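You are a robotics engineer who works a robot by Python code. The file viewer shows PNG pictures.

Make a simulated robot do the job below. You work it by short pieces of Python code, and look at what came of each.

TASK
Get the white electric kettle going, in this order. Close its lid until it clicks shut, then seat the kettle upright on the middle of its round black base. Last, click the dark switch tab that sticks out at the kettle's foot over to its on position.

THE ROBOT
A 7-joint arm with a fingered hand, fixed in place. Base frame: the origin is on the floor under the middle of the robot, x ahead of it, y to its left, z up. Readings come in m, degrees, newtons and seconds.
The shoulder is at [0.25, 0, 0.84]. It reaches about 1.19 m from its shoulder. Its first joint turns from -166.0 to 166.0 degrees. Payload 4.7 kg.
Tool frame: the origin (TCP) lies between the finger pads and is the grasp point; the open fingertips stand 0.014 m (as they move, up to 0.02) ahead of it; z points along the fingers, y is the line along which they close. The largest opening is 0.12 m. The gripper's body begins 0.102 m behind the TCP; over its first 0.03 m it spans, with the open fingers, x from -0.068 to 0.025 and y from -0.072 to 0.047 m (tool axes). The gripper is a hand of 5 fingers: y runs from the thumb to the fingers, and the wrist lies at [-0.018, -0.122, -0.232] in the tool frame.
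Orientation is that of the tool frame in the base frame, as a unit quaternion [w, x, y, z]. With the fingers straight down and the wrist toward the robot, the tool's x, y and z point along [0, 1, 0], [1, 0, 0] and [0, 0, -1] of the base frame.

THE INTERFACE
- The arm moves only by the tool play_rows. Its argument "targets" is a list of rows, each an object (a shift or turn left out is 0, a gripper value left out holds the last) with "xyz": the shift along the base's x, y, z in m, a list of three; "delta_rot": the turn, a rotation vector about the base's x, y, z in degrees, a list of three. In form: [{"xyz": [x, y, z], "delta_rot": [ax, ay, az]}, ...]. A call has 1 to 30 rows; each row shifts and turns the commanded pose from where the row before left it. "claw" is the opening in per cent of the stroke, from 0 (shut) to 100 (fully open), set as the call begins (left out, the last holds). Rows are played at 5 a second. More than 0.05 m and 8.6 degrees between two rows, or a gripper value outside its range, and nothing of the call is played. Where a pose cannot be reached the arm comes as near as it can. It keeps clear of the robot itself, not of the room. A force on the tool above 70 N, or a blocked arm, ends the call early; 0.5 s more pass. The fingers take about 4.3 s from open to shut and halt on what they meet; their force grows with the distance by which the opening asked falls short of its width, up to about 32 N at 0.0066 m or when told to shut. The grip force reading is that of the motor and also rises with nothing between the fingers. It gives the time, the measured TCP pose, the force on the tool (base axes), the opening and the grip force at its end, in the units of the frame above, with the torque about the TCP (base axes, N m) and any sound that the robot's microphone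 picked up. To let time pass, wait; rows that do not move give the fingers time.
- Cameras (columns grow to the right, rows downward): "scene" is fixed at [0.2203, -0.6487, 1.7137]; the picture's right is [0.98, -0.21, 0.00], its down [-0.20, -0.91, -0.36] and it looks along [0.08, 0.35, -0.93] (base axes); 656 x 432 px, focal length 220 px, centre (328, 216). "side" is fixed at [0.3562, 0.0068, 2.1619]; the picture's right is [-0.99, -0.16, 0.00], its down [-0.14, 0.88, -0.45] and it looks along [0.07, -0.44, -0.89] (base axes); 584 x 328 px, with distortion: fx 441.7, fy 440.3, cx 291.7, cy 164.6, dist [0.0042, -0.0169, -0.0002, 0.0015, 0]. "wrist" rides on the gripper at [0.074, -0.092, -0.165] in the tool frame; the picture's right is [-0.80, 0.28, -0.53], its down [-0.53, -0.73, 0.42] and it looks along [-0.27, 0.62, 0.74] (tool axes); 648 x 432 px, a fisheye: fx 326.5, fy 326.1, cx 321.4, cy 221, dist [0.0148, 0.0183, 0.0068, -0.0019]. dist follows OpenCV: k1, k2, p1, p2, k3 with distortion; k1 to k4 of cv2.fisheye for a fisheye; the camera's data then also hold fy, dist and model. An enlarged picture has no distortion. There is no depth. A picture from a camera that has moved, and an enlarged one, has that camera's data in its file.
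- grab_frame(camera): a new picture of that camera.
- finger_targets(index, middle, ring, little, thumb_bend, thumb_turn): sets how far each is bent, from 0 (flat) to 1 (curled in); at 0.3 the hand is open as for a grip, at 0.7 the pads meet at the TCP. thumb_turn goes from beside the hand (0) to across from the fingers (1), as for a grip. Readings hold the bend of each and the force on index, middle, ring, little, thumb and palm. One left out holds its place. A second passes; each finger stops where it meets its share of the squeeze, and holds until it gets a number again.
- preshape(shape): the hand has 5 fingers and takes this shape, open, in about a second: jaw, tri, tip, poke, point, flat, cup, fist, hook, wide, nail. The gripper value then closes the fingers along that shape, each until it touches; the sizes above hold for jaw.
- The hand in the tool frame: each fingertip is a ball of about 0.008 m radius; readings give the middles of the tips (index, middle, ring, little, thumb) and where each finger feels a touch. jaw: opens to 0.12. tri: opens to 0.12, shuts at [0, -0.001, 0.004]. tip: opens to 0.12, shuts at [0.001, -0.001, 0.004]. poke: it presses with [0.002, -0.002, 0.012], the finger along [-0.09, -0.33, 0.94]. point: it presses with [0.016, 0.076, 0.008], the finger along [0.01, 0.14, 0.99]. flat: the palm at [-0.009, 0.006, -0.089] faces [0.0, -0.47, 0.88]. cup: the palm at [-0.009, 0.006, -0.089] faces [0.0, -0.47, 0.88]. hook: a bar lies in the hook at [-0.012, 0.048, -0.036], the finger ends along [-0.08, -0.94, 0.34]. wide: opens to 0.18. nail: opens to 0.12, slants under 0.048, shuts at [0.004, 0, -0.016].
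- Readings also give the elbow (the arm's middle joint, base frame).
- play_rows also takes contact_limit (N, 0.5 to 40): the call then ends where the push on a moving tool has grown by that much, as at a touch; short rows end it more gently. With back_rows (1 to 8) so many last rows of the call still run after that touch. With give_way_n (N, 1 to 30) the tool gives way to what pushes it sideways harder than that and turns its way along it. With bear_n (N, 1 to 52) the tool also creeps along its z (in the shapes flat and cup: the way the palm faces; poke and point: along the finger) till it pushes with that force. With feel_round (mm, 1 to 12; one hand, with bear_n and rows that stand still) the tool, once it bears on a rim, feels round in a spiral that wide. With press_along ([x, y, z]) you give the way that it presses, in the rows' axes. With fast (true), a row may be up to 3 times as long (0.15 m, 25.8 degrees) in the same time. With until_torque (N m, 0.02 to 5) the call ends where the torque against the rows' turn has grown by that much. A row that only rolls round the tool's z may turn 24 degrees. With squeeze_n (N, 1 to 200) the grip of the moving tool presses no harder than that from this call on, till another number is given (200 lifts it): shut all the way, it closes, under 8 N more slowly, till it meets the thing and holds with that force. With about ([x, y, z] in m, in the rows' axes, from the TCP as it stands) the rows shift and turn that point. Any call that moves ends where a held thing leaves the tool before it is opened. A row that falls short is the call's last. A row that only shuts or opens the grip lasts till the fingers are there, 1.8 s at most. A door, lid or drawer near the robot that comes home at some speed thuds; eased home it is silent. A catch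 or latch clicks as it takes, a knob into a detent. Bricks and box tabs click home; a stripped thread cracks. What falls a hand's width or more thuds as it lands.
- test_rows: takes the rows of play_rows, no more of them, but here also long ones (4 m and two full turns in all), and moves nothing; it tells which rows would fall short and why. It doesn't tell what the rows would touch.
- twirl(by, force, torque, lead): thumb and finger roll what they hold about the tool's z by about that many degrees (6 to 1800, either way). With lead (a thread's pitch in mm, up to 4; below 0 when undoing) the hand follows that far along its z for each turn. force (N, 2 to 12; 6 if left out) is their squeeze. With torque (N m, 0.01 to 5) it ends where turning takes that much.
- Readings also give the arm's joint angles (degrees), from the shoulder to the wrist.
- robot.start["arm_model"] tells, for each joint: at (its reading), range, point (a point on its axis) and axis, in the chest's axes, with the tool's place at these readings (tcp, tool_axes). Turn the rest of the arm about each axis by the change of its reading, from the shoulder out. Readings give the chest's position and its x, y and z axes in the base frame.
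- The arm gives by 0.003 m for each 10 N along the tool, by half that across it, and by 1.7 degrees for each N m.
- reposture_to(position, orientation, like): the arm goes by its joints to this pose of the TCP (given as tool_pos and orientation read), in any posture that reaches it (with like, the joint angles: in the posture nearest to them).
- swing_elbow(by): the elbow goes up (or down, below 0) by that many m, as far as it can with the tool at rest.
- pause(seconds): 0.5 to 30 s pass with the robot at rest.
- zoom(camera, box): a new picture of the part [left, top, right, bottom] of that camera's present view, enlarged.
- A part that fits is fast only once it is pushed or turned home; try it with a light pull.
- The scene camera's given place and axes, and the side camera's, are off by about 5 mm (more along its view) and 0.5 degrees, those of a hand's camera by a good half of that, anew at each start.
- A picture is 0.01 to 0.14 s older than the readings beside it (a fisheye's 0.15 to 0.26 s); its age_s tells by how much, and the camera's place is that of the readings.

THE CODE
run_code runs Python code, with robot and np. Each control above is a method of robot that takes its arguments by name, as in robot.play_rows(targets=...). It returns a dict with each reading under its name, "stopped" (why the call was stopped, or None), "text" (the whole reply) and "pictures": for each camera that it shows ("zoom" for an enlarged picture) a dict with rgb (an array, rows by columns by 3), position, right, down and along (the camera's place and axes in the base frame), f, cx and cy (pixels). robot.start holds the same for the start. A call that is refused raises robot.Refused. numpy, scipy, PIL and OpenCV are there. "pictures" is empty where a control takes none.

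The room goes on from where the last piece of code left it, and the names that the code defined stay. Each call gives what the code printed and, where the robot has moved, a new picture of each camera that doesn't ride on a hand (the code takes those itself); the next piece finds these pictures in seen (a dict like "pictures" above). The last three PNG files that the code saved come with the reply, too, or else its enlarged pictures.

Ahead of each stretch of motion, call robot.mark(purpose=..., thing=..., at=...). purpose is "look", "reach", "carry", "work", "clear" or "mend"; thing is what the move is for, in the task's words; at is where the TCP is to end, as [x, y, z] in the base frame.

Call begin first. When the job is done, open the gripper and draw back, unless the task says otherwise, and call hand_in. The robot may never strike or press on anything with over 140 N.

Request:
begin()

```text
The code runs in /workdir/runs/start0.
t: 0.0
tool_pos: [0.8768, 0.1346, 1.1084]
orientation: [0.0, 0.708, 0.707, 0.0]
wrist_force: [-0.1, 0.5, -0.3]
wrist_torque: [0.0, -0.04, 0.01]
grip_width: 0.1196
finger_force: 0.1
shape: jaw
bend: [0.3, 0.3, 0.3, 0.3, 0.3, 0.97]
finger forces: [0.0, 0.0, 0.1, 0.0, 0.0, 0.0]
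fingertips: [[0.0069, 0.068, 0.0044], [-0.0134, 0.0681, 0.0061], [-0.0328, 0.0695, 0.0], [-0.0512, 0.0666, -0.0217], [-0.0002, -0.0689, 0.0034]]
joint angles: [-13.0, 0.6, 8.5, 83.5, -9.9, 51.5, 16.7]
elbow: [0.3302, 0.0189, 1.3183]
chest position: [0.2498, -0.0006, 0.8392]
chest axes: [[1.0, 0.0, -0.0001], [0.0, 1.0, 0.0], [0.0001, 0.0, 1.0]]
at 0 s; pictures: scene, side
```

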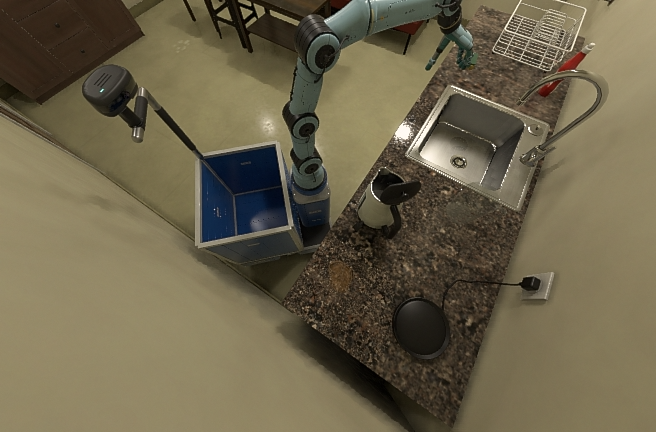

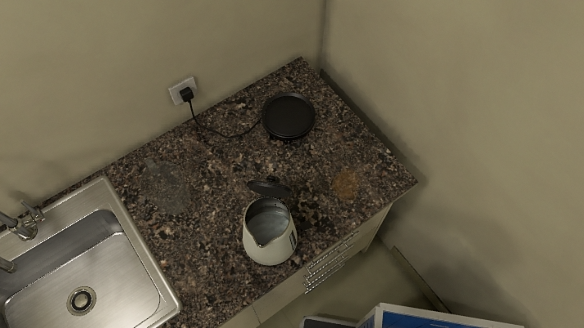

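```python
from PIL import Image
print(robot.start.keys())
print(robot.start['arm_model'])
def save(p,name):
    Image.fromarray(p['rgb']).save(name)
z1=robot.zoom(camera='scene',box=[340,155,440,245])
z2=robot.zoom(camera='side',box=[220,165,330,275])
for z in (z1,z2):
    p=z['pictures']['zoom']; print({k:(v if k!='rgb' else v.shape) for k,v in p.items()})
for k,p in robot.start['pictures'].items(): print(k,{k:(v if k!='rgb' else v.shape) for k,v in p.items()})
w=robot.grab_frame(camera='wrist'); print(w['text'])
save(z1['pictures']['zoom'],'a.png');save(z2['pictures']['zoom'],'b.png');save(w['pictures']['wrist'],'c.png')
```

```text
dict_keys(['stopped', 'text', 't', 'tool_pos', 'orientation', 'wrist_force', 'wrist_torque', 'grip_width', 'finger_force', 'shape', 'bend', 'finger forces', 'fingertips', 'joint angles', 'elbow', 'chest position', 'chest axes', 'pictures', 'arm_model'])
{'at': [-12.98, 0.57, 8.5, 83.53, -9.94, 51.53, 16.66], 'range': [[-164.0, 164.0], [-84.0, 118.0], [-26.0, 95.0], [2.0, 147.0], [-164.0, 164.0], [-115.0, 115.0], [-172.0, 172.0]], 'point': [[-0.0001, 0.0, -0.1599], [-0.0001, 0.0, 0.0001], [0.0023, 0.0005, 0.2439], [0.0806, 0.0186, 0.4779], [0.2172, 0.0501, 0.5142], [0.5034, 0.116, 0.5008], [0.5455, 0.1161, 0.4449]], 'axis': [[0.0001, 0.0, -1.0], [-0.2247, 0.9744, 0.0], [-0.2247, 0.9744, 0.0], [-0.2247, 0.9744, 0.0], [0.9734, 0.2244, -0.0453], [-0.2289, 0.958, -0.1725], [0.6019, 0.0, -0.7985]], 'slides': [False, False, False, False, False, False, False], 'tcp': [0.6259, 0.1339, 0.2686], 'tool_axes': [[0.0001, 1.0, 0.0001], [1.0, -0.0001, 0.0002], [0.0002, 0.0001, -1.0]]}
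{'position': array([ 0.2203, -0.6487,  1.7137]), 'right': array([ 0.9772, -0.2124,  0.    ]), 'down': array([-0.1981, -0.9112, -0.3612]), 'along': array([ 0.0767,  0.3529, -0.9325]), 'f': 1055.2, 'cx': 30.4, 'cy': 292.8, 'age_s': 0.093, 'rgb': (432, 656, 3)}
{'position': array([0.3562, 0.0068, 2.1619]), 'right': array([-0.9871, -0.1603,  0.    ]), 'down': array([-0.1432,  0.8812, -0.4505]), 'along': array([ 0.0722, -0.4446, -0.8928]), 'f': 1309.5, 'cx': 341.6, 'cy': -1.3, 'age_s': 0.113, 'rgb': (327, 584, 3)}
scene {'position': array([ 0.2203, -0.6487,  1.7137]), 'right': array([ 0.9772, -0.2124,  0.    ]), 'down': array([-0.1981, -0.9112, -0.3612]), 'along': array([ 0.0767,  0.3529, -0.9325]), 'f': 219.8, 'cx': 328.0, 'cy': 216.0, 'age_s': 0.093, 'rgb': (432, 656, 3)}
wrist {'position': array([0.7843, 0.2077, 1.2743]), 'right': array([ 0.2786, -0.8052,  0.5235]), 'down': array([-0.7333, -0.5302, -0.4255]), 'along': array([ 0.6202, -0.2654, -0.7382]), 'f': 326.5, 'cx': 321.4, 'cy': 221.0, 'fy': 326.1, 'dist': array([ 0.0148,  0.0183,  0.0068, -0.0019]), 'model': 'fisheye', 'age_s': 0.222, 'rgb': (432, 648, 3)}
side {'position': array([0.3562, 0.0068, 2.1619]), 'right': array([-0.9871, -0.1603,  0.    ]), 'down': array([-0.1432,  0.8812, -0.4505]), 'along': array([ 0.0722, -0.4446, -0.8928]), 'f': 441.7, 'cx': 291.7, 'cy': 164.6, 'fy': 440.3, 'dist': array([ 0.0042, -0.0169, -0.0002,  0.0015,  0.    ]), 'model': 'radial', 'age_s': 0.113, 'rgb': (328, 584, 3)}
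taken
at 0 s; pictures: a.png, b.png, c.png
```

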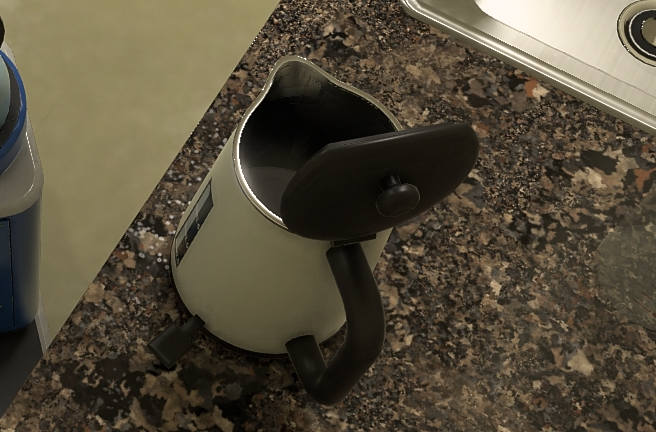

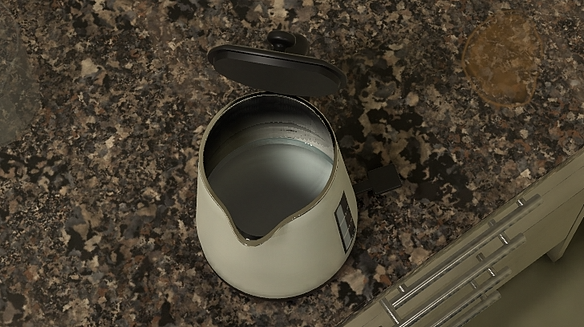

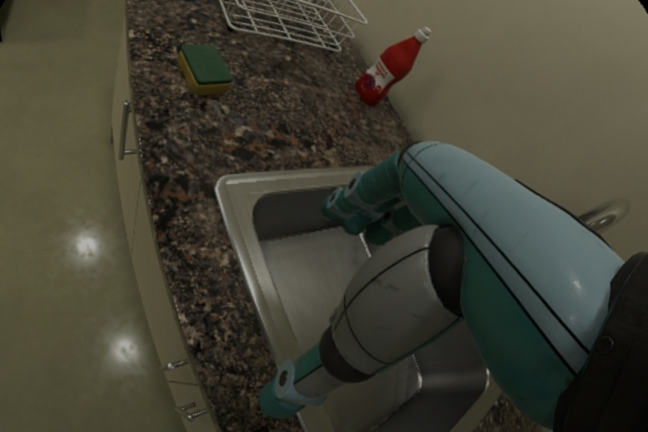

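```python
import cv2
from scipy.spatial.transform import Rotation as Rot
from PIL import ImageDraw
def ray(p,u,v):
    if p.get('model')=='fisheye':
        K=np.array([[p['f'],0,p['cx']],[0,p['fy'],p['cy']],[0,0,1]])
        x,y=cv2.fisheye.undistortPoints(np.array([[[u,v]]],float),K,np.array(p['dist']))[0,0]
    elif p.get('model')=='radial':
        K=np.array([[p['f'],0,p['cx']],[0,p['fy'],p['cy']],[0,0,1]])
        x,y=cv2.undistortPoints(np.array([[[u,v]]],float),K,np.array(p['dist']))[0,0]
    else:
        x=(u-p['cx'])/p['f'];y=(v-p['cy'])/p.get('fy',p['f'])
    d=x*np.array(p['right'])+y*np.array(p['down'])+np.array(p['along'])
    return np.array(p['position']),d/np.linalg.norm(d)
def proj(p,X):
    X=np.atleast_2d(X)-np.array(p['position'])
    c=np.stack([X@np.array(p['right']),X@np.array(p['down']),X@np.array(p['along'])],1)
    K=np.array([[p['f'],0,p['cx']],[0,p.get('fy',p['f']),p['cy']],[0,0,1]])
    if p.get('model')=='fisheye':
        r=np.hypot(c[:,0],c[:,1]);th=np.arctan2(r,c[:,2]);k=p['dist']
        td=th*(1+k[0]*th**2+k[1]*th**4+k[2]*th**6+k[3]*th**8)
        s=td/np.maximum(r,1e-9)
        return np.stack([p['cx']+p['f']*c[:,0]*s,p['cy']+p['fy']*c[:,1]*s],1)
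    d=np.array(p['dist']) if p.get('model')=='radial' else np.zeros(5)
    return cv2.projectPoints(c,np.zeros(3),np.zeros(3),K,d)[0][:,0]
def tri(*obs):
    A=np.zeros((3,3));b=np.zeros(3);rs=[]
    for p,u,v in obs:
        o,d=ray(p,u,v);M=np.eye(3)-np.outer(d,d);A+=M;b+=M@o;rs.append((o,M))
    X=np.linalg.solve(A,b)
    return X.round(4),[round(float(np.linalg.norm(M@(X-o))),4) for o,M in rs]
def onz(p,u,v,z):
    o,d=ray(p,u,v);return (o+d*(z-o[2])/d[2]).round(4)
def Z(cam,box):
    return robot.zoom(camera=cam,box=box)['pictures']['zoom']
def show(p,name,s=2,gamma=0.6,pts=None,lines=None,grid=True):
    a=(255*(p['rgb']/255.)**gamma).astype(np.uint8)
    im=Image.fromarray(a);im=im.resize((im.width*s,im.height*s),Image.BICUBIC)
    d=ImageDraw.Draw(im)
    if grid:
        for x in range(0,a.shape[1],50):
            d.line([((x+.5)*s,0),((x+.5)*s,8)],fill='yellow');d.text(((x+.5)*s+2,8),str(x),fill='yellow')
        for y in range(0,a.shape[0],50):
            d.line([(0,(y+.5)*s),(8,(y+.5)*s)],fill='yellow');d.text((10,(y+.5)*s-4),str(y),fill='yellow')
    if pts is not None:
        for q in (proj(p,np.array(pts))+.5)*s:
            d.ellipse([q[0]-2,q[1]-2,q[0]+2,q[1]+2],fill='red')
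    if lines is not None:
        cols=['red','lime','cyan','yellow','magenta','orange']
        for i,L in enumerate(lines):
            d.line([tuple(q) for q in (proj(p,np.array(L))+.5)*s],fill=cols[i%6])
    im.save(name)
A=z1['pictures']['zoom'];B=Z('side',[225,172,325,270])
show(A,'a.png');show(B,'b.png')
print({k:v for k,v in B.items() if k!='rgb'})
B0=z2['pictures']['zoom']
print('spout',tri((A,290,58),(B0,250,243)))
print('knob',tri((A,398,200),(B0,281,38)))
print('tab',tri((A,170,343),(B0,384,179)))
```

```text
{'position': array([0.3562, 0.0068, 2.1619]), 'right': array([-0.9871, -0.1603,  0.    ]), 'down': array([-0.1432,  0.8812, -0.4505]), 'along': array([ 0.0722, -0.4446, -0.8928]), 'f': 1469.9, 'cx': 347.7, 'cy': -24.9, 'age_s': 0.113}
spout (array([ 0.4807, -0.2858,  1.0994]), [0.0, 0.0])
knob (array([ 0.4781, -0.4369,  1.1817]), [0.0011, 0.0011])
tab (array([ 0.3825, -0.4167,  0.9307]), [0.0002, 0.0002])
at 0 s; pictures: a.png, b.png
```

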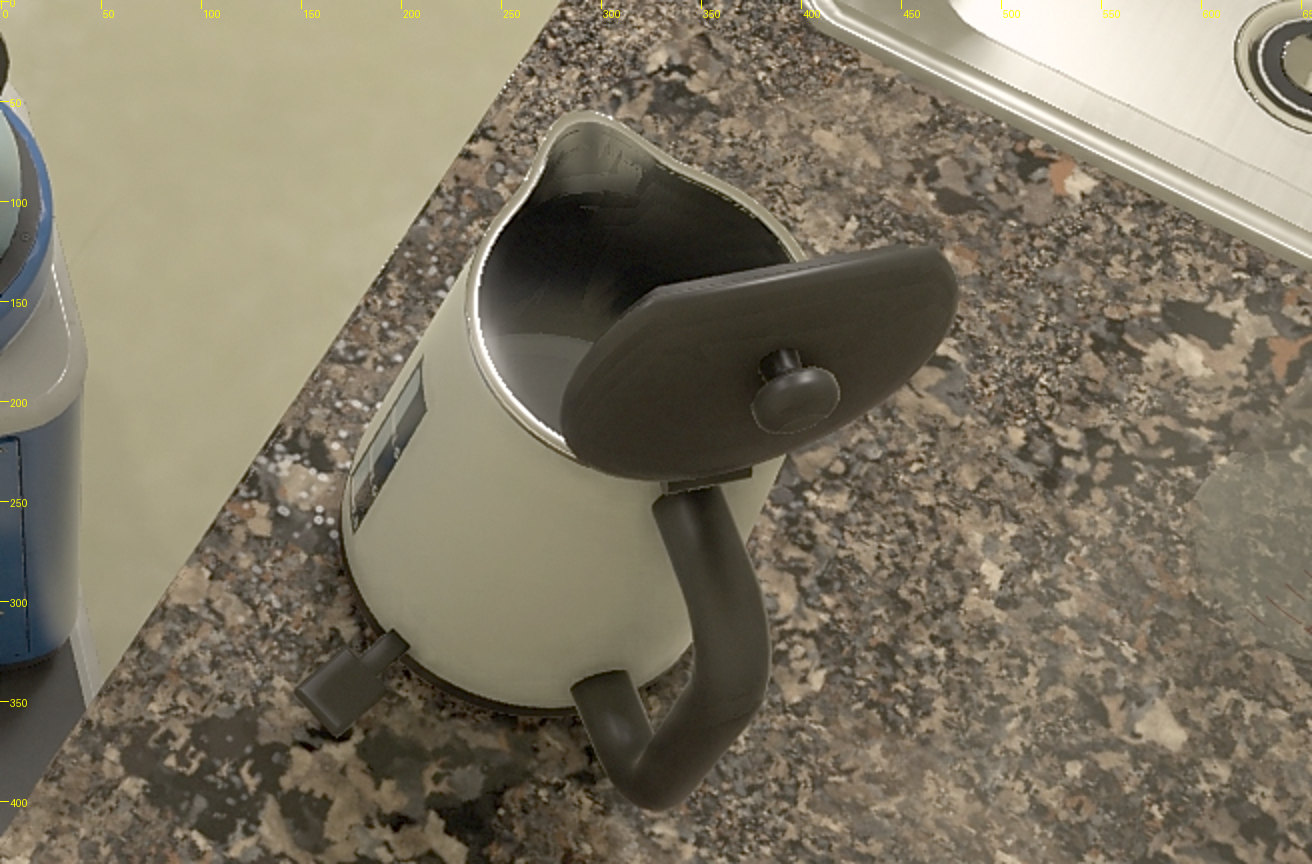

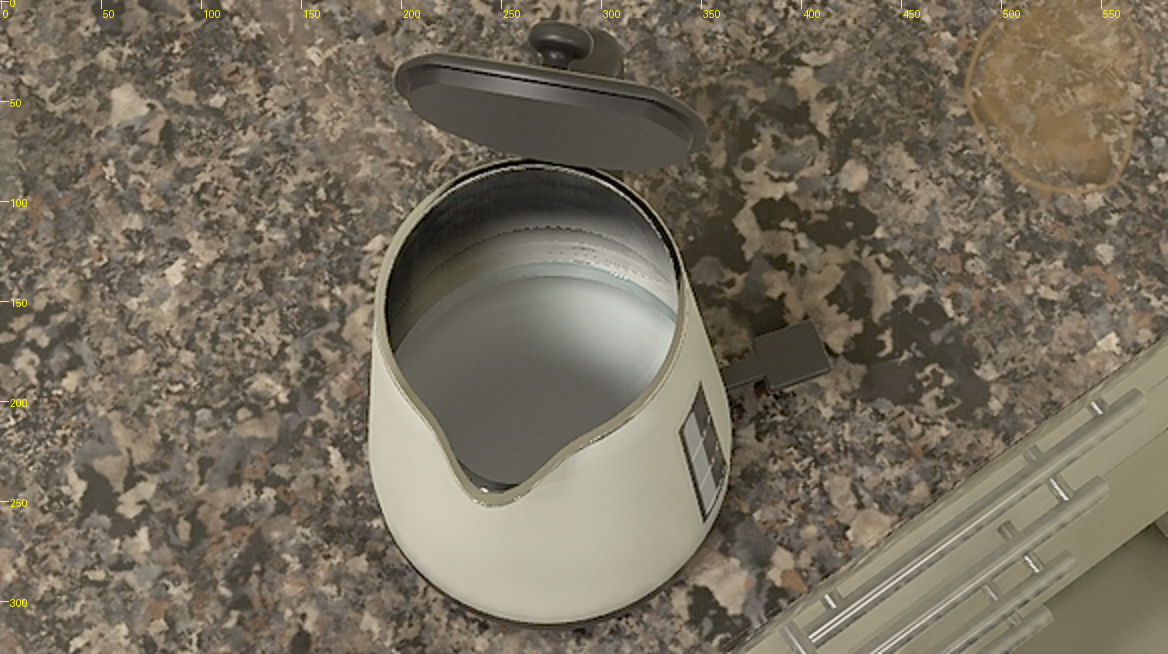

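```python
C=Z('scene',[370,280,480,370]);D=Z('side',[240,80,340,150])
show(C,'a.png');show(D,'b.png')
S=robot.grab_frame(camera='scene')['pictures']['scene'];T=robot.grab_frame(camera='side')['pictures']['side']
show(S,'c.png',gamma=0.8)
```

```text
at 0 s; pictures: a.png, b.png, c.png
```

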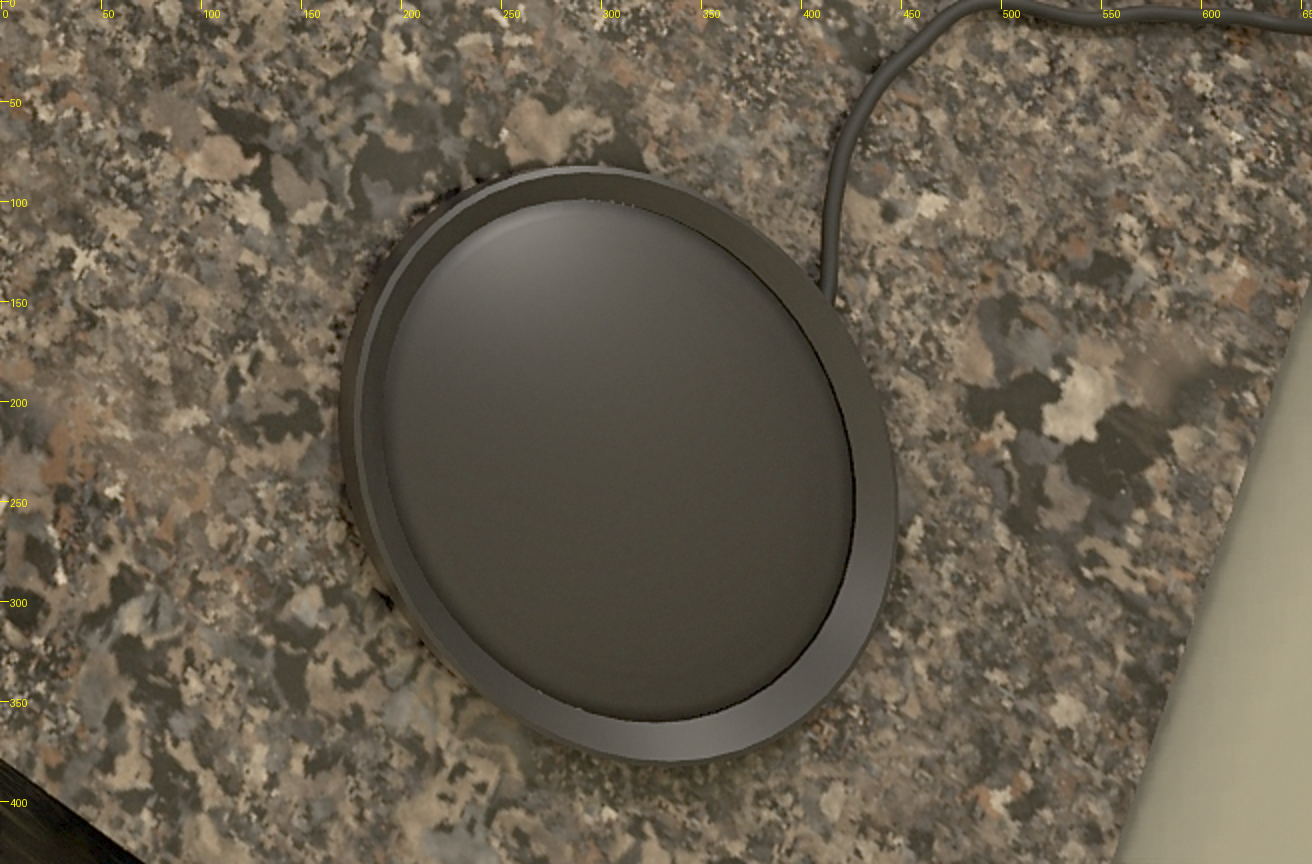

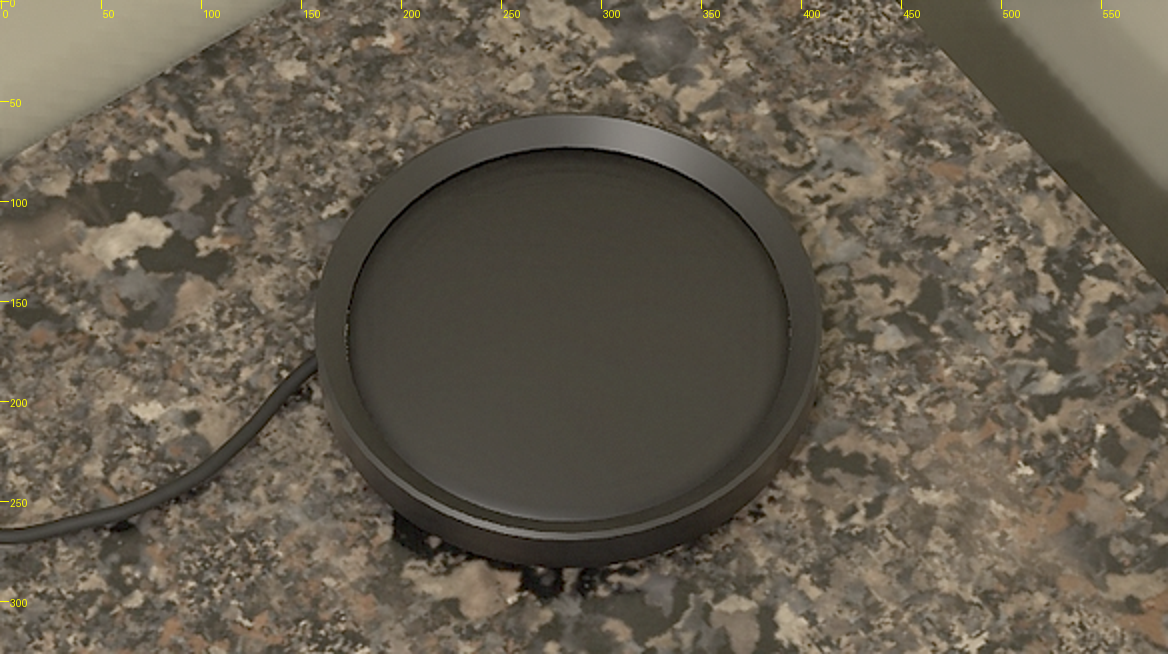

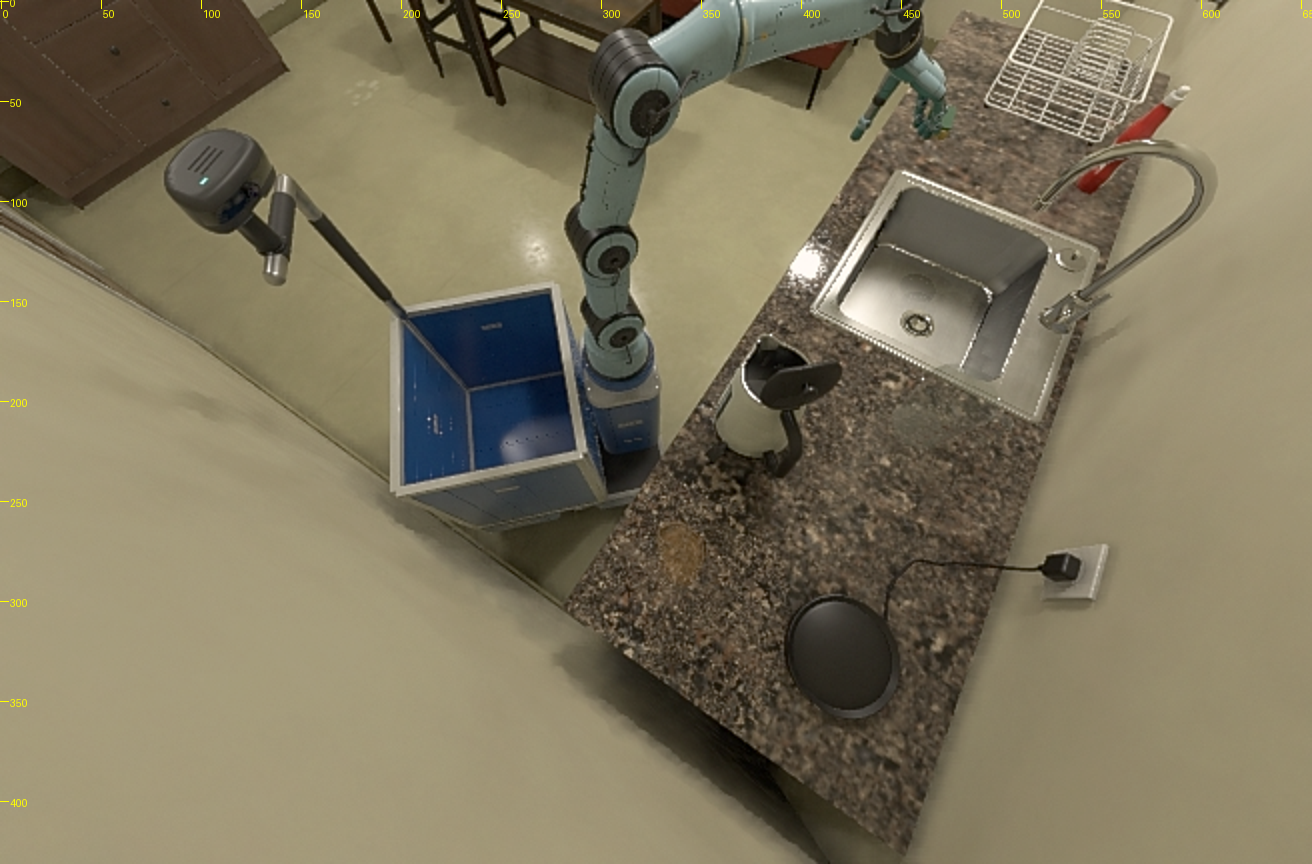

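```python
from scipy.optimize import least_squares
print('blob',tri((C,537,202),(D,63,119)))
print('blob2',tri((C,276,65),(D,235,295)))
print('corner front',tri((S,283,304),(T,418.5,182)))
print('corner back',tri((S,452,428),(T,301,56)))
print('sink corner',tri((S,405,157),(T,181,308)),tri((S,520,210),(T,104,175)))
print('plug',tri((S,530,283),(T,186,95)))
def circ(c,r,n=72):
    t=np.linspace(0,2*np.pi,n);return np.stack([c[0]+r*np.cos(t),c[1]+r*np.sin(t),np.full(n,c[2])],1)
def fitc(obs,x0):
    def res(x):
        return [np.linalg.norm(onzf(p,u,v,x[2])[:2]-x[:2])-x[3] for p,u,v in obs]
    s=least_squares(res,x0);return s.x.round(4),np.abs(s.fun).max().round(4)
def onzf(p,u,v,z):
    o,d=ray(p,u,v);return (o+d*(z-o[2])/d[2])
h=lambda p,L:[(p,u/2-.5,v/2-.5) for u,v in L]
print('base outer',fitc(h(C,[(590,166),(898,510),(675,766),(354,415),(830,300),(480,692)])+h(D,[(568,113),(315,320),(822,320),(570,540)]),[.5,-.8,.92,.09]))
print('base inner',fitc(h(C,[(585,199),(855,490),(655,722),(385,425),(540,692),(780,300)])+h(D,[(568,148),(348,330),(790,330),(570,521)]),[.5,-.8,.92,.08]))
print('kettle rim',fitc(h(A,[(467,320),(490,385),(560,452),(480,245),(800,250),(750,195)])+h(B,[(376,300),(689,295),(540,159),(410,215),(660,215),(655,385),(395,375)]),[.48,-.36,1.1,.06]))
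print('kettle foot',fitc(h(A,[(450,696),(520,714),(570,716),(360,608),(343,550)])+h(B,[(550,630),(450,600),(640,604),(410,558)]),[.48,-.36,.9,.08]))
```

```text
blob (array([ 0.6634, -0.8119,  0.908 ]), [0.0021, 0.0021])
blob2 (array([ 0.5155, -0.6877,  0.9094]), [0.0007, 0.0007])
corner front (array([ 0.062 , -0.6244,  0.9008]), [0.0053, 0.0053])
corner back (array([ 0.4934, -1.0515,  0.9167]), [0.0014, 0.0014])
sink corner (array([ 0.6873, -0.1351,  0.8925]), [0.0028, 0.0028]) (array([ 1.0297, -0.4828,  0.9163]), [0.0006, 0.0006])
plug (array([ 0.8005, -0.7259,  1.0552]), [0.0023, 0.0023])
base outer (array([ 0.4959, -0.7875,  0.9334,  0.0895]), np.float64(0.0014))
base inner (array([ 0.496 , -0.7877,  0.9272,  0.0783]), np.float64(0.0011))
kettle rim (array([ 0.4796, -0.3645,  1.0996,  0.0594]), np.float64(0.002))
kettle foot (array([ 0.48  , -0.3633,  0.9038,  0.0767]), np.float64(0.0008))
at 0 s; pictures: none, as the robot has not moved
```

```python
def onplane(p,u,v,P0,n):
    o,d=ray(p,u,v);n=np.array(n,float);return (o+d*((np.array(P0)-o)@n)/(d@n)).round(4)
H=lambda u,v:(u/2-.5,v/2-.5)
print('knob',tri((A,*H(796,398)),(B,*H(560,40))))
print('knob foot',tri((A,*H(779,362)),(B,*H(557,72))))
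print('spout',tri((A,*H(583,113)),(B,*H(495,504))))
print('lid top corner L',tri((A,*H(655,289)),(B,*H(660,95))))
print('lid top corner R',tri((A,*H(925,247)),(B,*H(440,55))))
for n,a,b in [('tab c1',(296,690),(831,368)),('tab c2',(338,735),(808,320)),('tab c3',(345,646),(775,390)),('tab c4',(388,688),(752,342))]:
    print(n,tri((A,*H(*a)),(B,*H(*b))))
P0=[0.4795,-0.364,1.0];n=[1,-0.015,0]
for nm,q in [('top root',(688,500)),('a',(712,580)),('b',(733,650)),('c',(725,700)),('d',(690,740)),('e',(655,785)),('root low',(600,682)),('hinge L',(664,490)),('hinge R',(752,475)),('hinge',(708,480)),('lid top mid',(790,268))]:
    print(nm,onplane(A,*H(*q),P0,n))
A2=Z('scene',[365,195,420,245]);show(A2,'a.png',gamma=0.5)
B2=Z('side',[240,168,300,205]);show(B2,'b.png',gamma=0.5)
A3=Z('scene',[345,212,375,238]);show(A3,'c.png',gamma=0.5)
```

```text
knob (array([ 0.4779, -0.4363,  1.1823]), [0.0012, 0.0012])
knob foot (array([ 0.4771, -0.424 ,  1.1813]), [0.0009, 0.0009])
spout (array([ 0.4801, -0.2847,  1.1003]), [0.0013, 0.0013])
lid top corner L (array([ 0.4366, -0.4083,  1.2112]), [0.0001, 0.0001])
lid top corner R (array([ 0.5153, -0.4111,  1.2093]), [0.0017, 0.0017])
tab c1 (array([ 0.3649, -0.4141,  0.9306]), [0.0, 0.0])
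tab c2 (array([ 0.3773, -0.4349,  0.9285]), [0.0007, 0.0007])
tab c3 (array([ 0.3879, -0.4004,  0.9305]), [0.0004, 0.0004])
tab c4 (array([ 0.4006, -0.4207,  0.9295]), [0.0002, 0.0002])
top root [ 0.4786 -0.4231  1.0812]
a [ 0.4782 -0.4508  1.0789]
b [ 0.4778 -0.4746  1.0769]
c [ 0.4777 -0.4851  1.0571]
d [ 0.4777 -0.4859  1.015 ]
e [ 0.4776 -0.4882  0.9663]
root low [ 0.4784 -0.439   0.9411]
hinge L [ 0.4788 -0.4119  1.0643]
hinge R [ 0.4784 -0.4383  1.1342]
hinge [ 0.4786 -0.4252  1.1018]
lid top mid [ 0.4789 -0.4056  1.2022]
at 0 s; pictures: a.png, b.png, c.png
```

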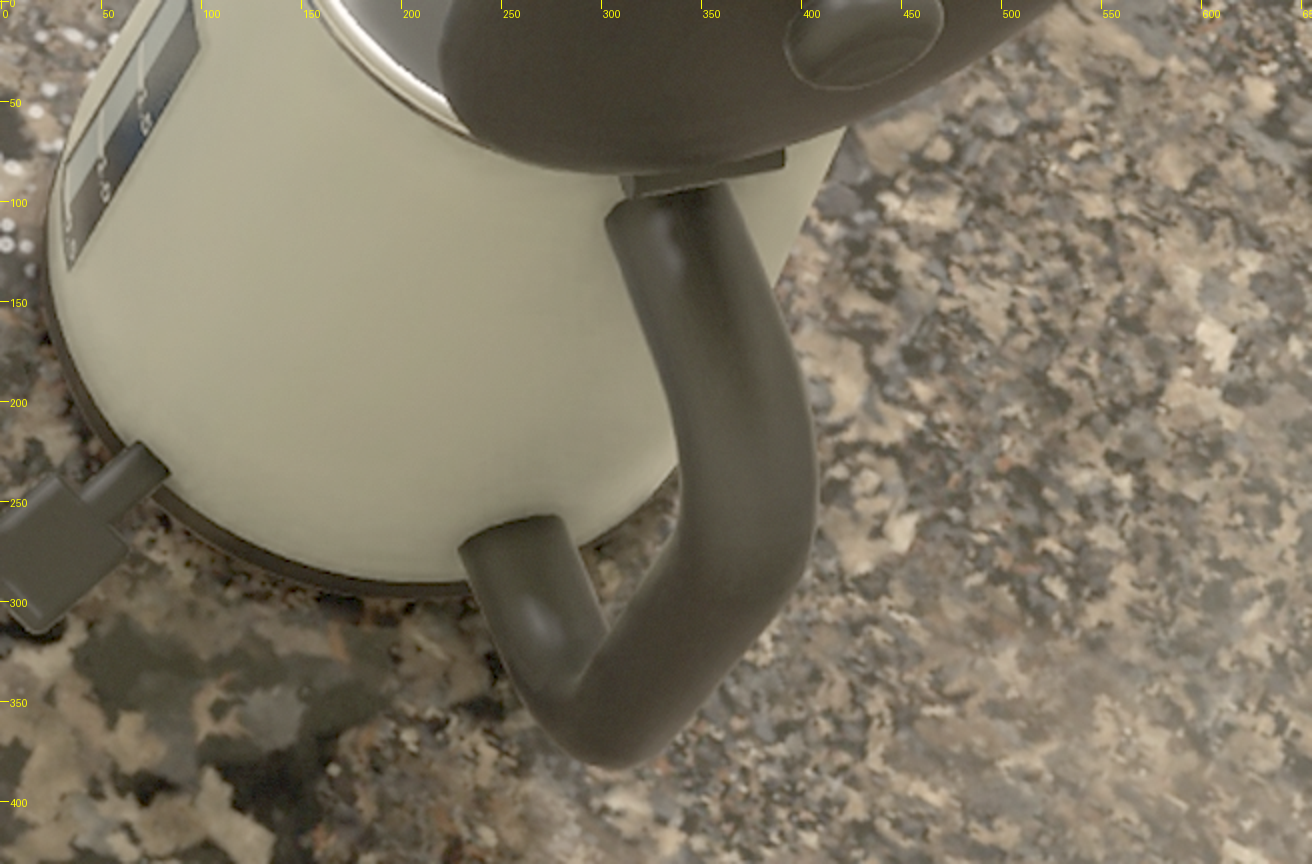

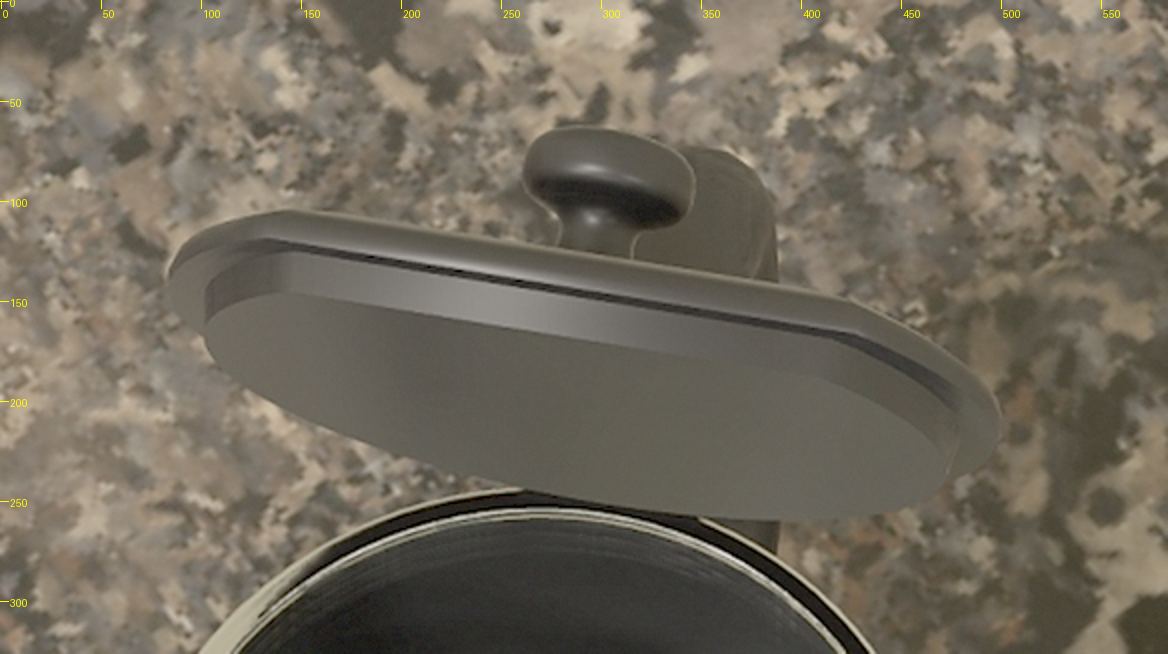

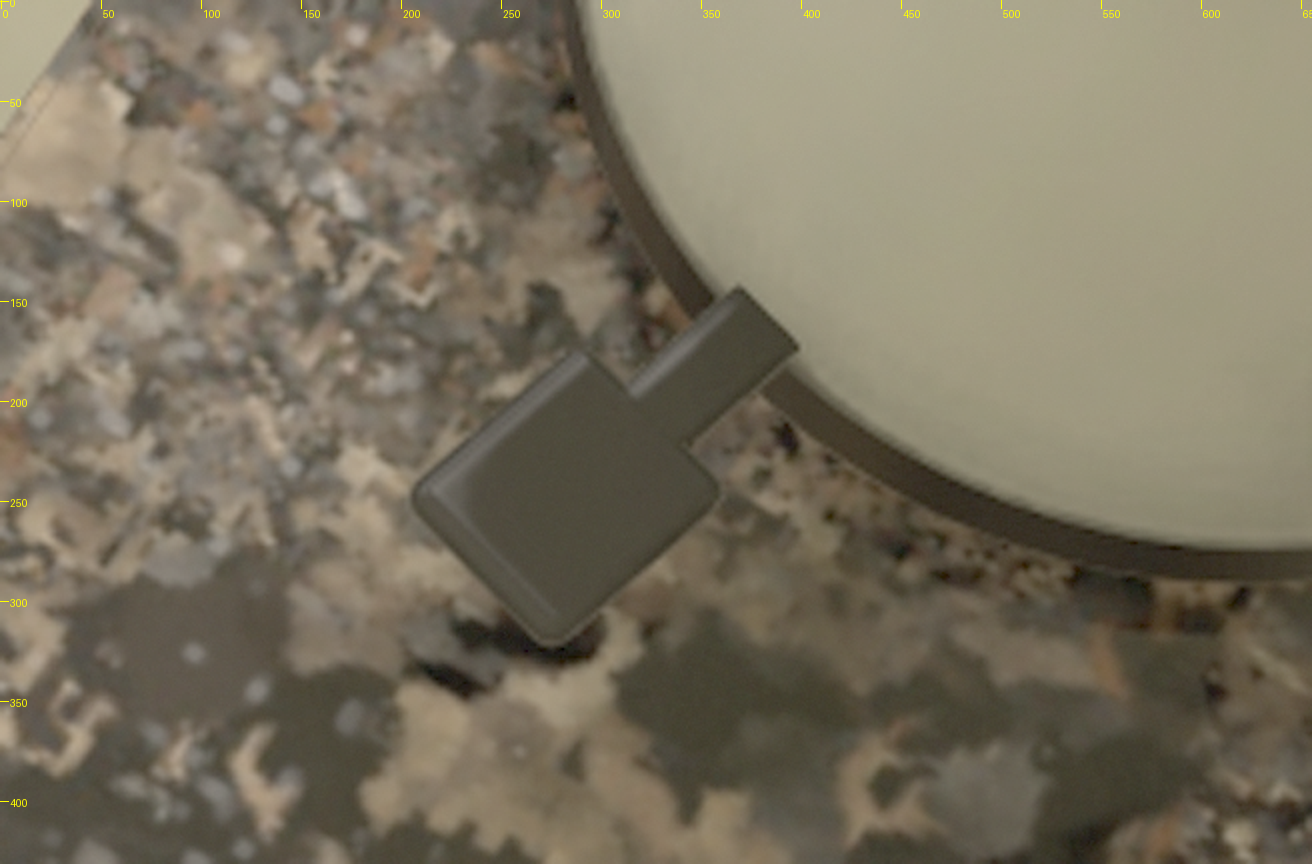

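```python
E=Z('scene',[415,0,495,80]);show(E,'a.png',gamma=0.7)
R0=Rot.from_quat([0.708,0.707,0,0]).as_matrix()
tips=np.array(robot.start['fingertips'])@R0.T+robot.start['tool_pos']
show(E,'a.png',gamma=0.7,pts=tips)
KC=np.array([0.4798,-0.364])
for z in np.arange(0.92,1.06,0.02):
    X=onz(B,*H(560,275),z);print(round(z,2),np.linalg.norm(X[:2]-KC).round(4), round(0.0767-(z-0.915)/(0.185)*0.0173-0.003,4))
F=Z('scene',[200,230,480,432]);show(F,'b.png',gamma=0.6)
G=Z('side',[270,20,480,260]);show(G,'c.png',gamma=0.6)
print('faucet tip',ray(S,520,103))
```

```text
0.92 0.0782 0.0732
0.94 0.0708 0.0714
0.96 0.0633 0.0695
0.98 0.0559 0.0676
1.0 0.0486 0.0658
1.02 0.0413 0.0639
1.04 0.0342 0.062
1.06 0.0272 0.0601
faucet tip (array([ 0.2203, -0.6487,  1.7137]), array([ 0.72490677,  0.4465507 , -0.52450229]))
at 0 s; pictures: a.png, b.png, c.png
```

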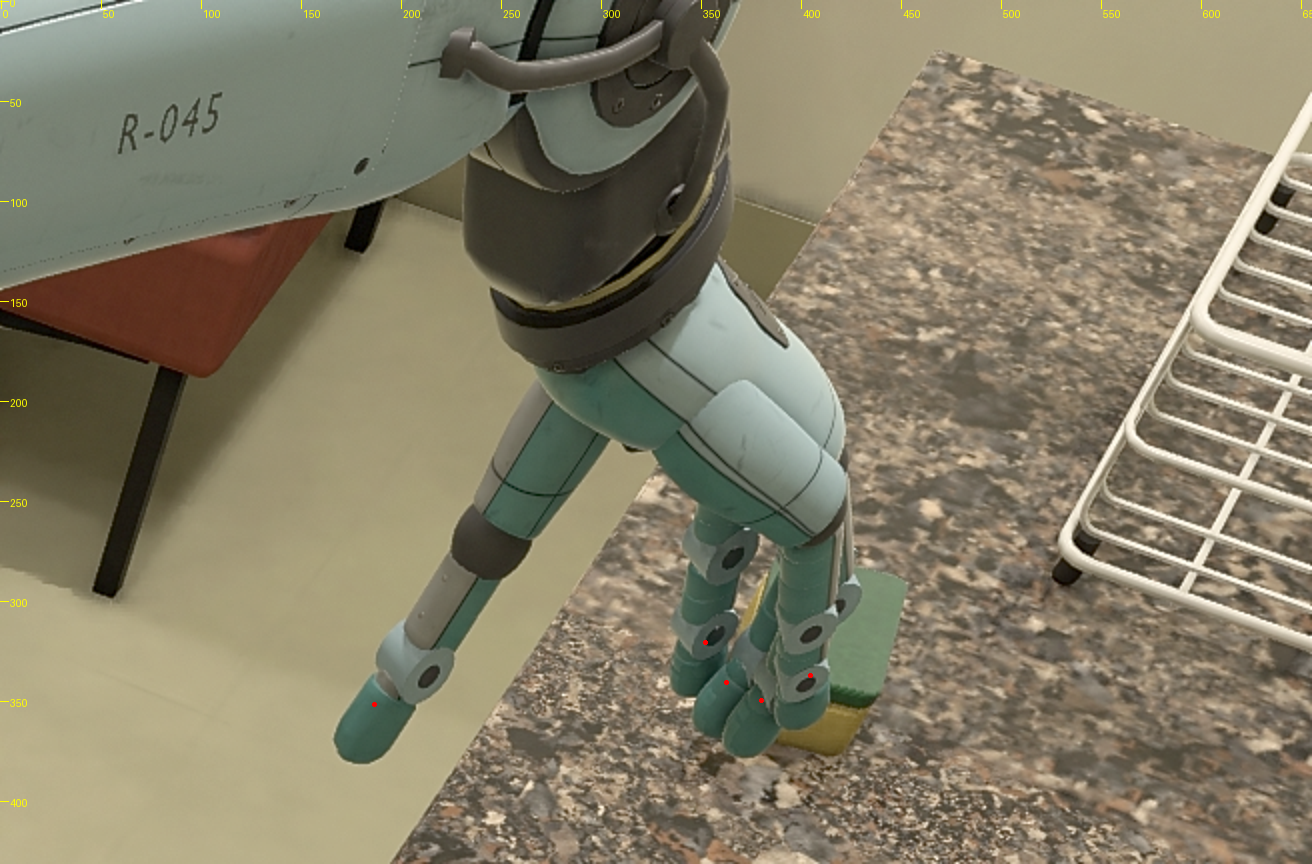

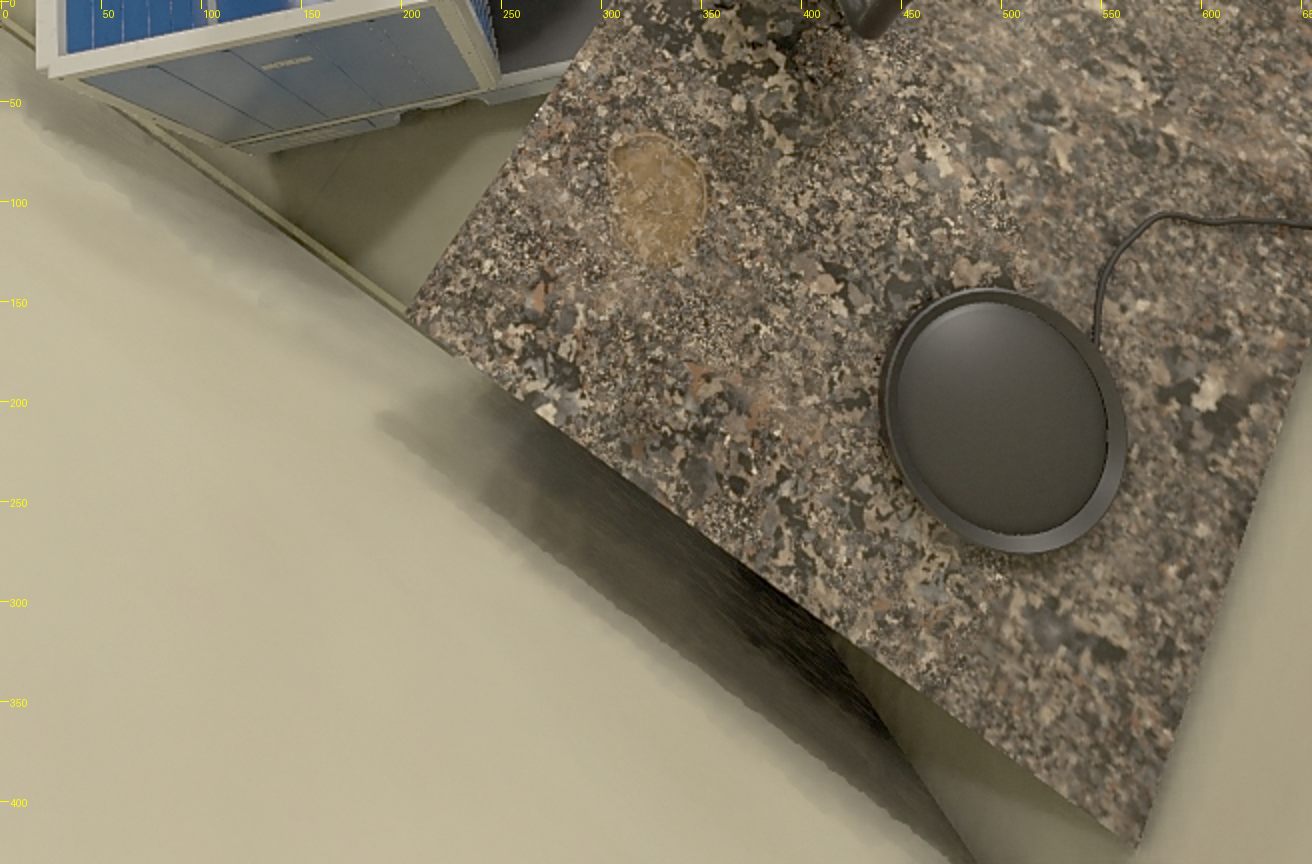

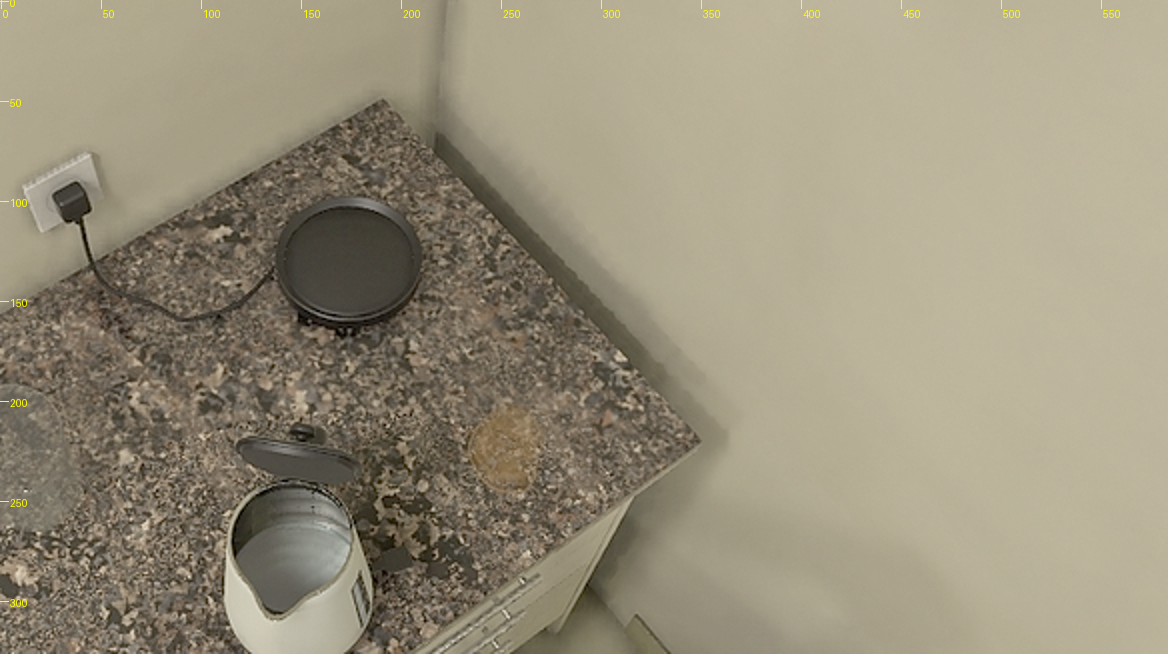

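```python
from scipy.spatial.transform import Slerp
from scipy.interpolate import CubicSpline, PchipInterpolator
st=dict(robot.start)
def Rof(r):
    q=r['orientation'];return Rot.from_quat([q[1],q[2],q[3],q[0]])
def upd(r,pr=True):
    global st
    st=r
    if pr: print(r['text'])
    return r
def tipsW(r=None):
    r=r or st;return Rof(r).apply(np.array(r['fingertips']))+np.array(r['tool_pos'])
def dirv(a): return np.array([np.cos(np.radians(a)),np.sin(np.radians(a)),0])
def Rdown(ya):
    y=dirv(ya);z=np.array([0,0,-1.]);return Rot.from_matrix(np.stack([np.cross(y,z),y,z],1))
def Rside(th):
    z=dirv(th);x=np.array([0,0,1.]);return Rot.from_matrix(np.stack([x,np.cross(z,x),z],1))
def rows_from(P,Rs):
    return [{'xyz':[float(v) for v in P[i+1]-P[i]],'delta_rot':[float(v) for v in (Rs[i+1]*Rs[i].inv()).as_rotvec(degrees=True)]} for i in range(len(P)-1)]
def path(wps,step=0.04,ang=7.0,start=None,ease=True):
    p0,r0=start or (np.array(st['tool_pos']),Rof(st))
    P=np.array([p0]+[np.array(w[0],float) for w in wps]);Rs=[r0]+[w[1] for w in wps]
    c=[0]
    for i in range(len(P)-1):
        c.append(c[-1]+max(np.linalg.norm(P[i+1]-P[i])/step,np.degrees((Rs[i+1]*Rs[i].inv()).magnitude())/ang,1e-3))
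    c=np.array(c);sp=PchipInterpolator(c,P);sl=Slerp(c,Rot.concatenate(Rs))
    n=int(np.ceil(c[-1]))+(2 if ease else 0)
    while True:
        w=np.ones(n)
        if ease and n>=4: w[0]=w[-1]=0.35;w[1]=w[-2]=0.75
        s=np.clip(np.r_[0,np.cumsum(w)]/w.sum()*c[-1],0,c[-1])
        PP=sp(s);RR=sl(s);rows=rows_from(PP,[RR[i] for i in range(len(s))])
        if max(np.linalg.norm(r['xyz']) for r in rows)<0.0495 and max(np.linalg.norm(r['delta_rot']) for r in rows)<8.5: break
        n+=1
    return rows,PP,RR
cal_obs=[]
T0=tipsW()
cal_obs+=[('scene',E,*H(361,737),T0[4]),('scene',E,*H(747,733),T0[2])]
Rl=Rdown(-70)
pre=np.array([0.447,-0.468,1.222])
robot.mark(purpose='reach',thing='kettle lid',at=pre.tolist())
upd(robot.preshape(shape='poke'))
rows,PP,RR=path([([0.66,-0.19,1.26],Rdown(-38)),([0.50,-0.42,1.275],Rdown(-65)),(pre,Rl)])
print(len(rows));print(PP.round(3))
print(robot.test_rows(targets=rows)['text'])
E2=Z('scene',[415,0,495,80]);show(E2,'a.png',gamma=0.7,pts=tipsW())
show(robot.grab_frame(camera='wrist')['pictures']['wrist'],'b.png',pts=tipsW())
```

```text
t: 1.6
tool_pos: [0.8766, 0.1346, 1.1086]
orientation: [0.0, 0.708, 0.707, 0.0]
wrist_force: [0.4, -0.3, -0.4]
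wrist_torque: [0.0, 0.01, 0.0]
grip_width: 0.0
finger_force: 0.1
shape: poke
bend: [0.7, 0.9, 0.92, 0.93, 1.0, 0.91]
finger forces: [0.1, 0.0, 0.0, 0.0, 0.0, 0.0]
fingertips: [[0.0019, 0.0026, 0.0055], [-0.0104, -0.0047, -0.0504], [-0.0296, -0.01, -0.0601], [-0.0448, -0.0103, -0.0677], [0.0155, 0.0004, -0.0422]]
joint angles: [-13.0, 0.5, 8.5, 83.6, -10.0, 51.5, 16.7]
elbow: [0.3297, 0.0186, 1.3191]
chest position: [0.2498, -0.0006, 0.8392]
chest axes: [[1.0, 0.0, -0.0001], [0.0, 1.0, 0.0], [0.0001, 0.0, 1.0]]
22
[[ 0.877  0.135  1.109]
 [ 0.87   0.124  1.116]
 [ 0.856  0.102  1.132]
 [ 0.836  0.073  1.152]
 [ 0.817  0.043  1.17 ]
 [ 0.797  0.013  1.188]
 [ 0.777 -0.017  1.204]
 [ 0.756 -0.047  1.219]
 [ 0.736 -0.078  1.232]
 [ 0.715 -0.109  1.242]
 [ 0.694 -0.139  1.251]
 [ 0.673 -0.17   1.257]
 [ 0.652 -0.202  1.261]
 [ 0.63  -0.235  1.265]
 [ 0.609 -0.269  1.268]
 [ 0.586 -0.303  1.27 ]
 [ 0.564 -0.337  1.272]
 [ 0.541 -0.369  1.274]
 [ 0.519 -0.399  1.275]
 [ 0.496 -0.424  1.274]
 [ 0.473 -0.447  1.256]
 [ 0.455 -0.461  1.233]
 [ 0.447 -0.468  1.222]]
every row is in reach
fingertips at the last pose, as now bent (base frame): [[0.449, -0.471, 1.217], [0.435, -0.469, 1.272], [0.415, -0.471, 1.282], [0.401, -0.475, 1.29], [0.459, -0.464, 1.265]]
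at 2 s; pictures: scene, side, a.png, b.png
```

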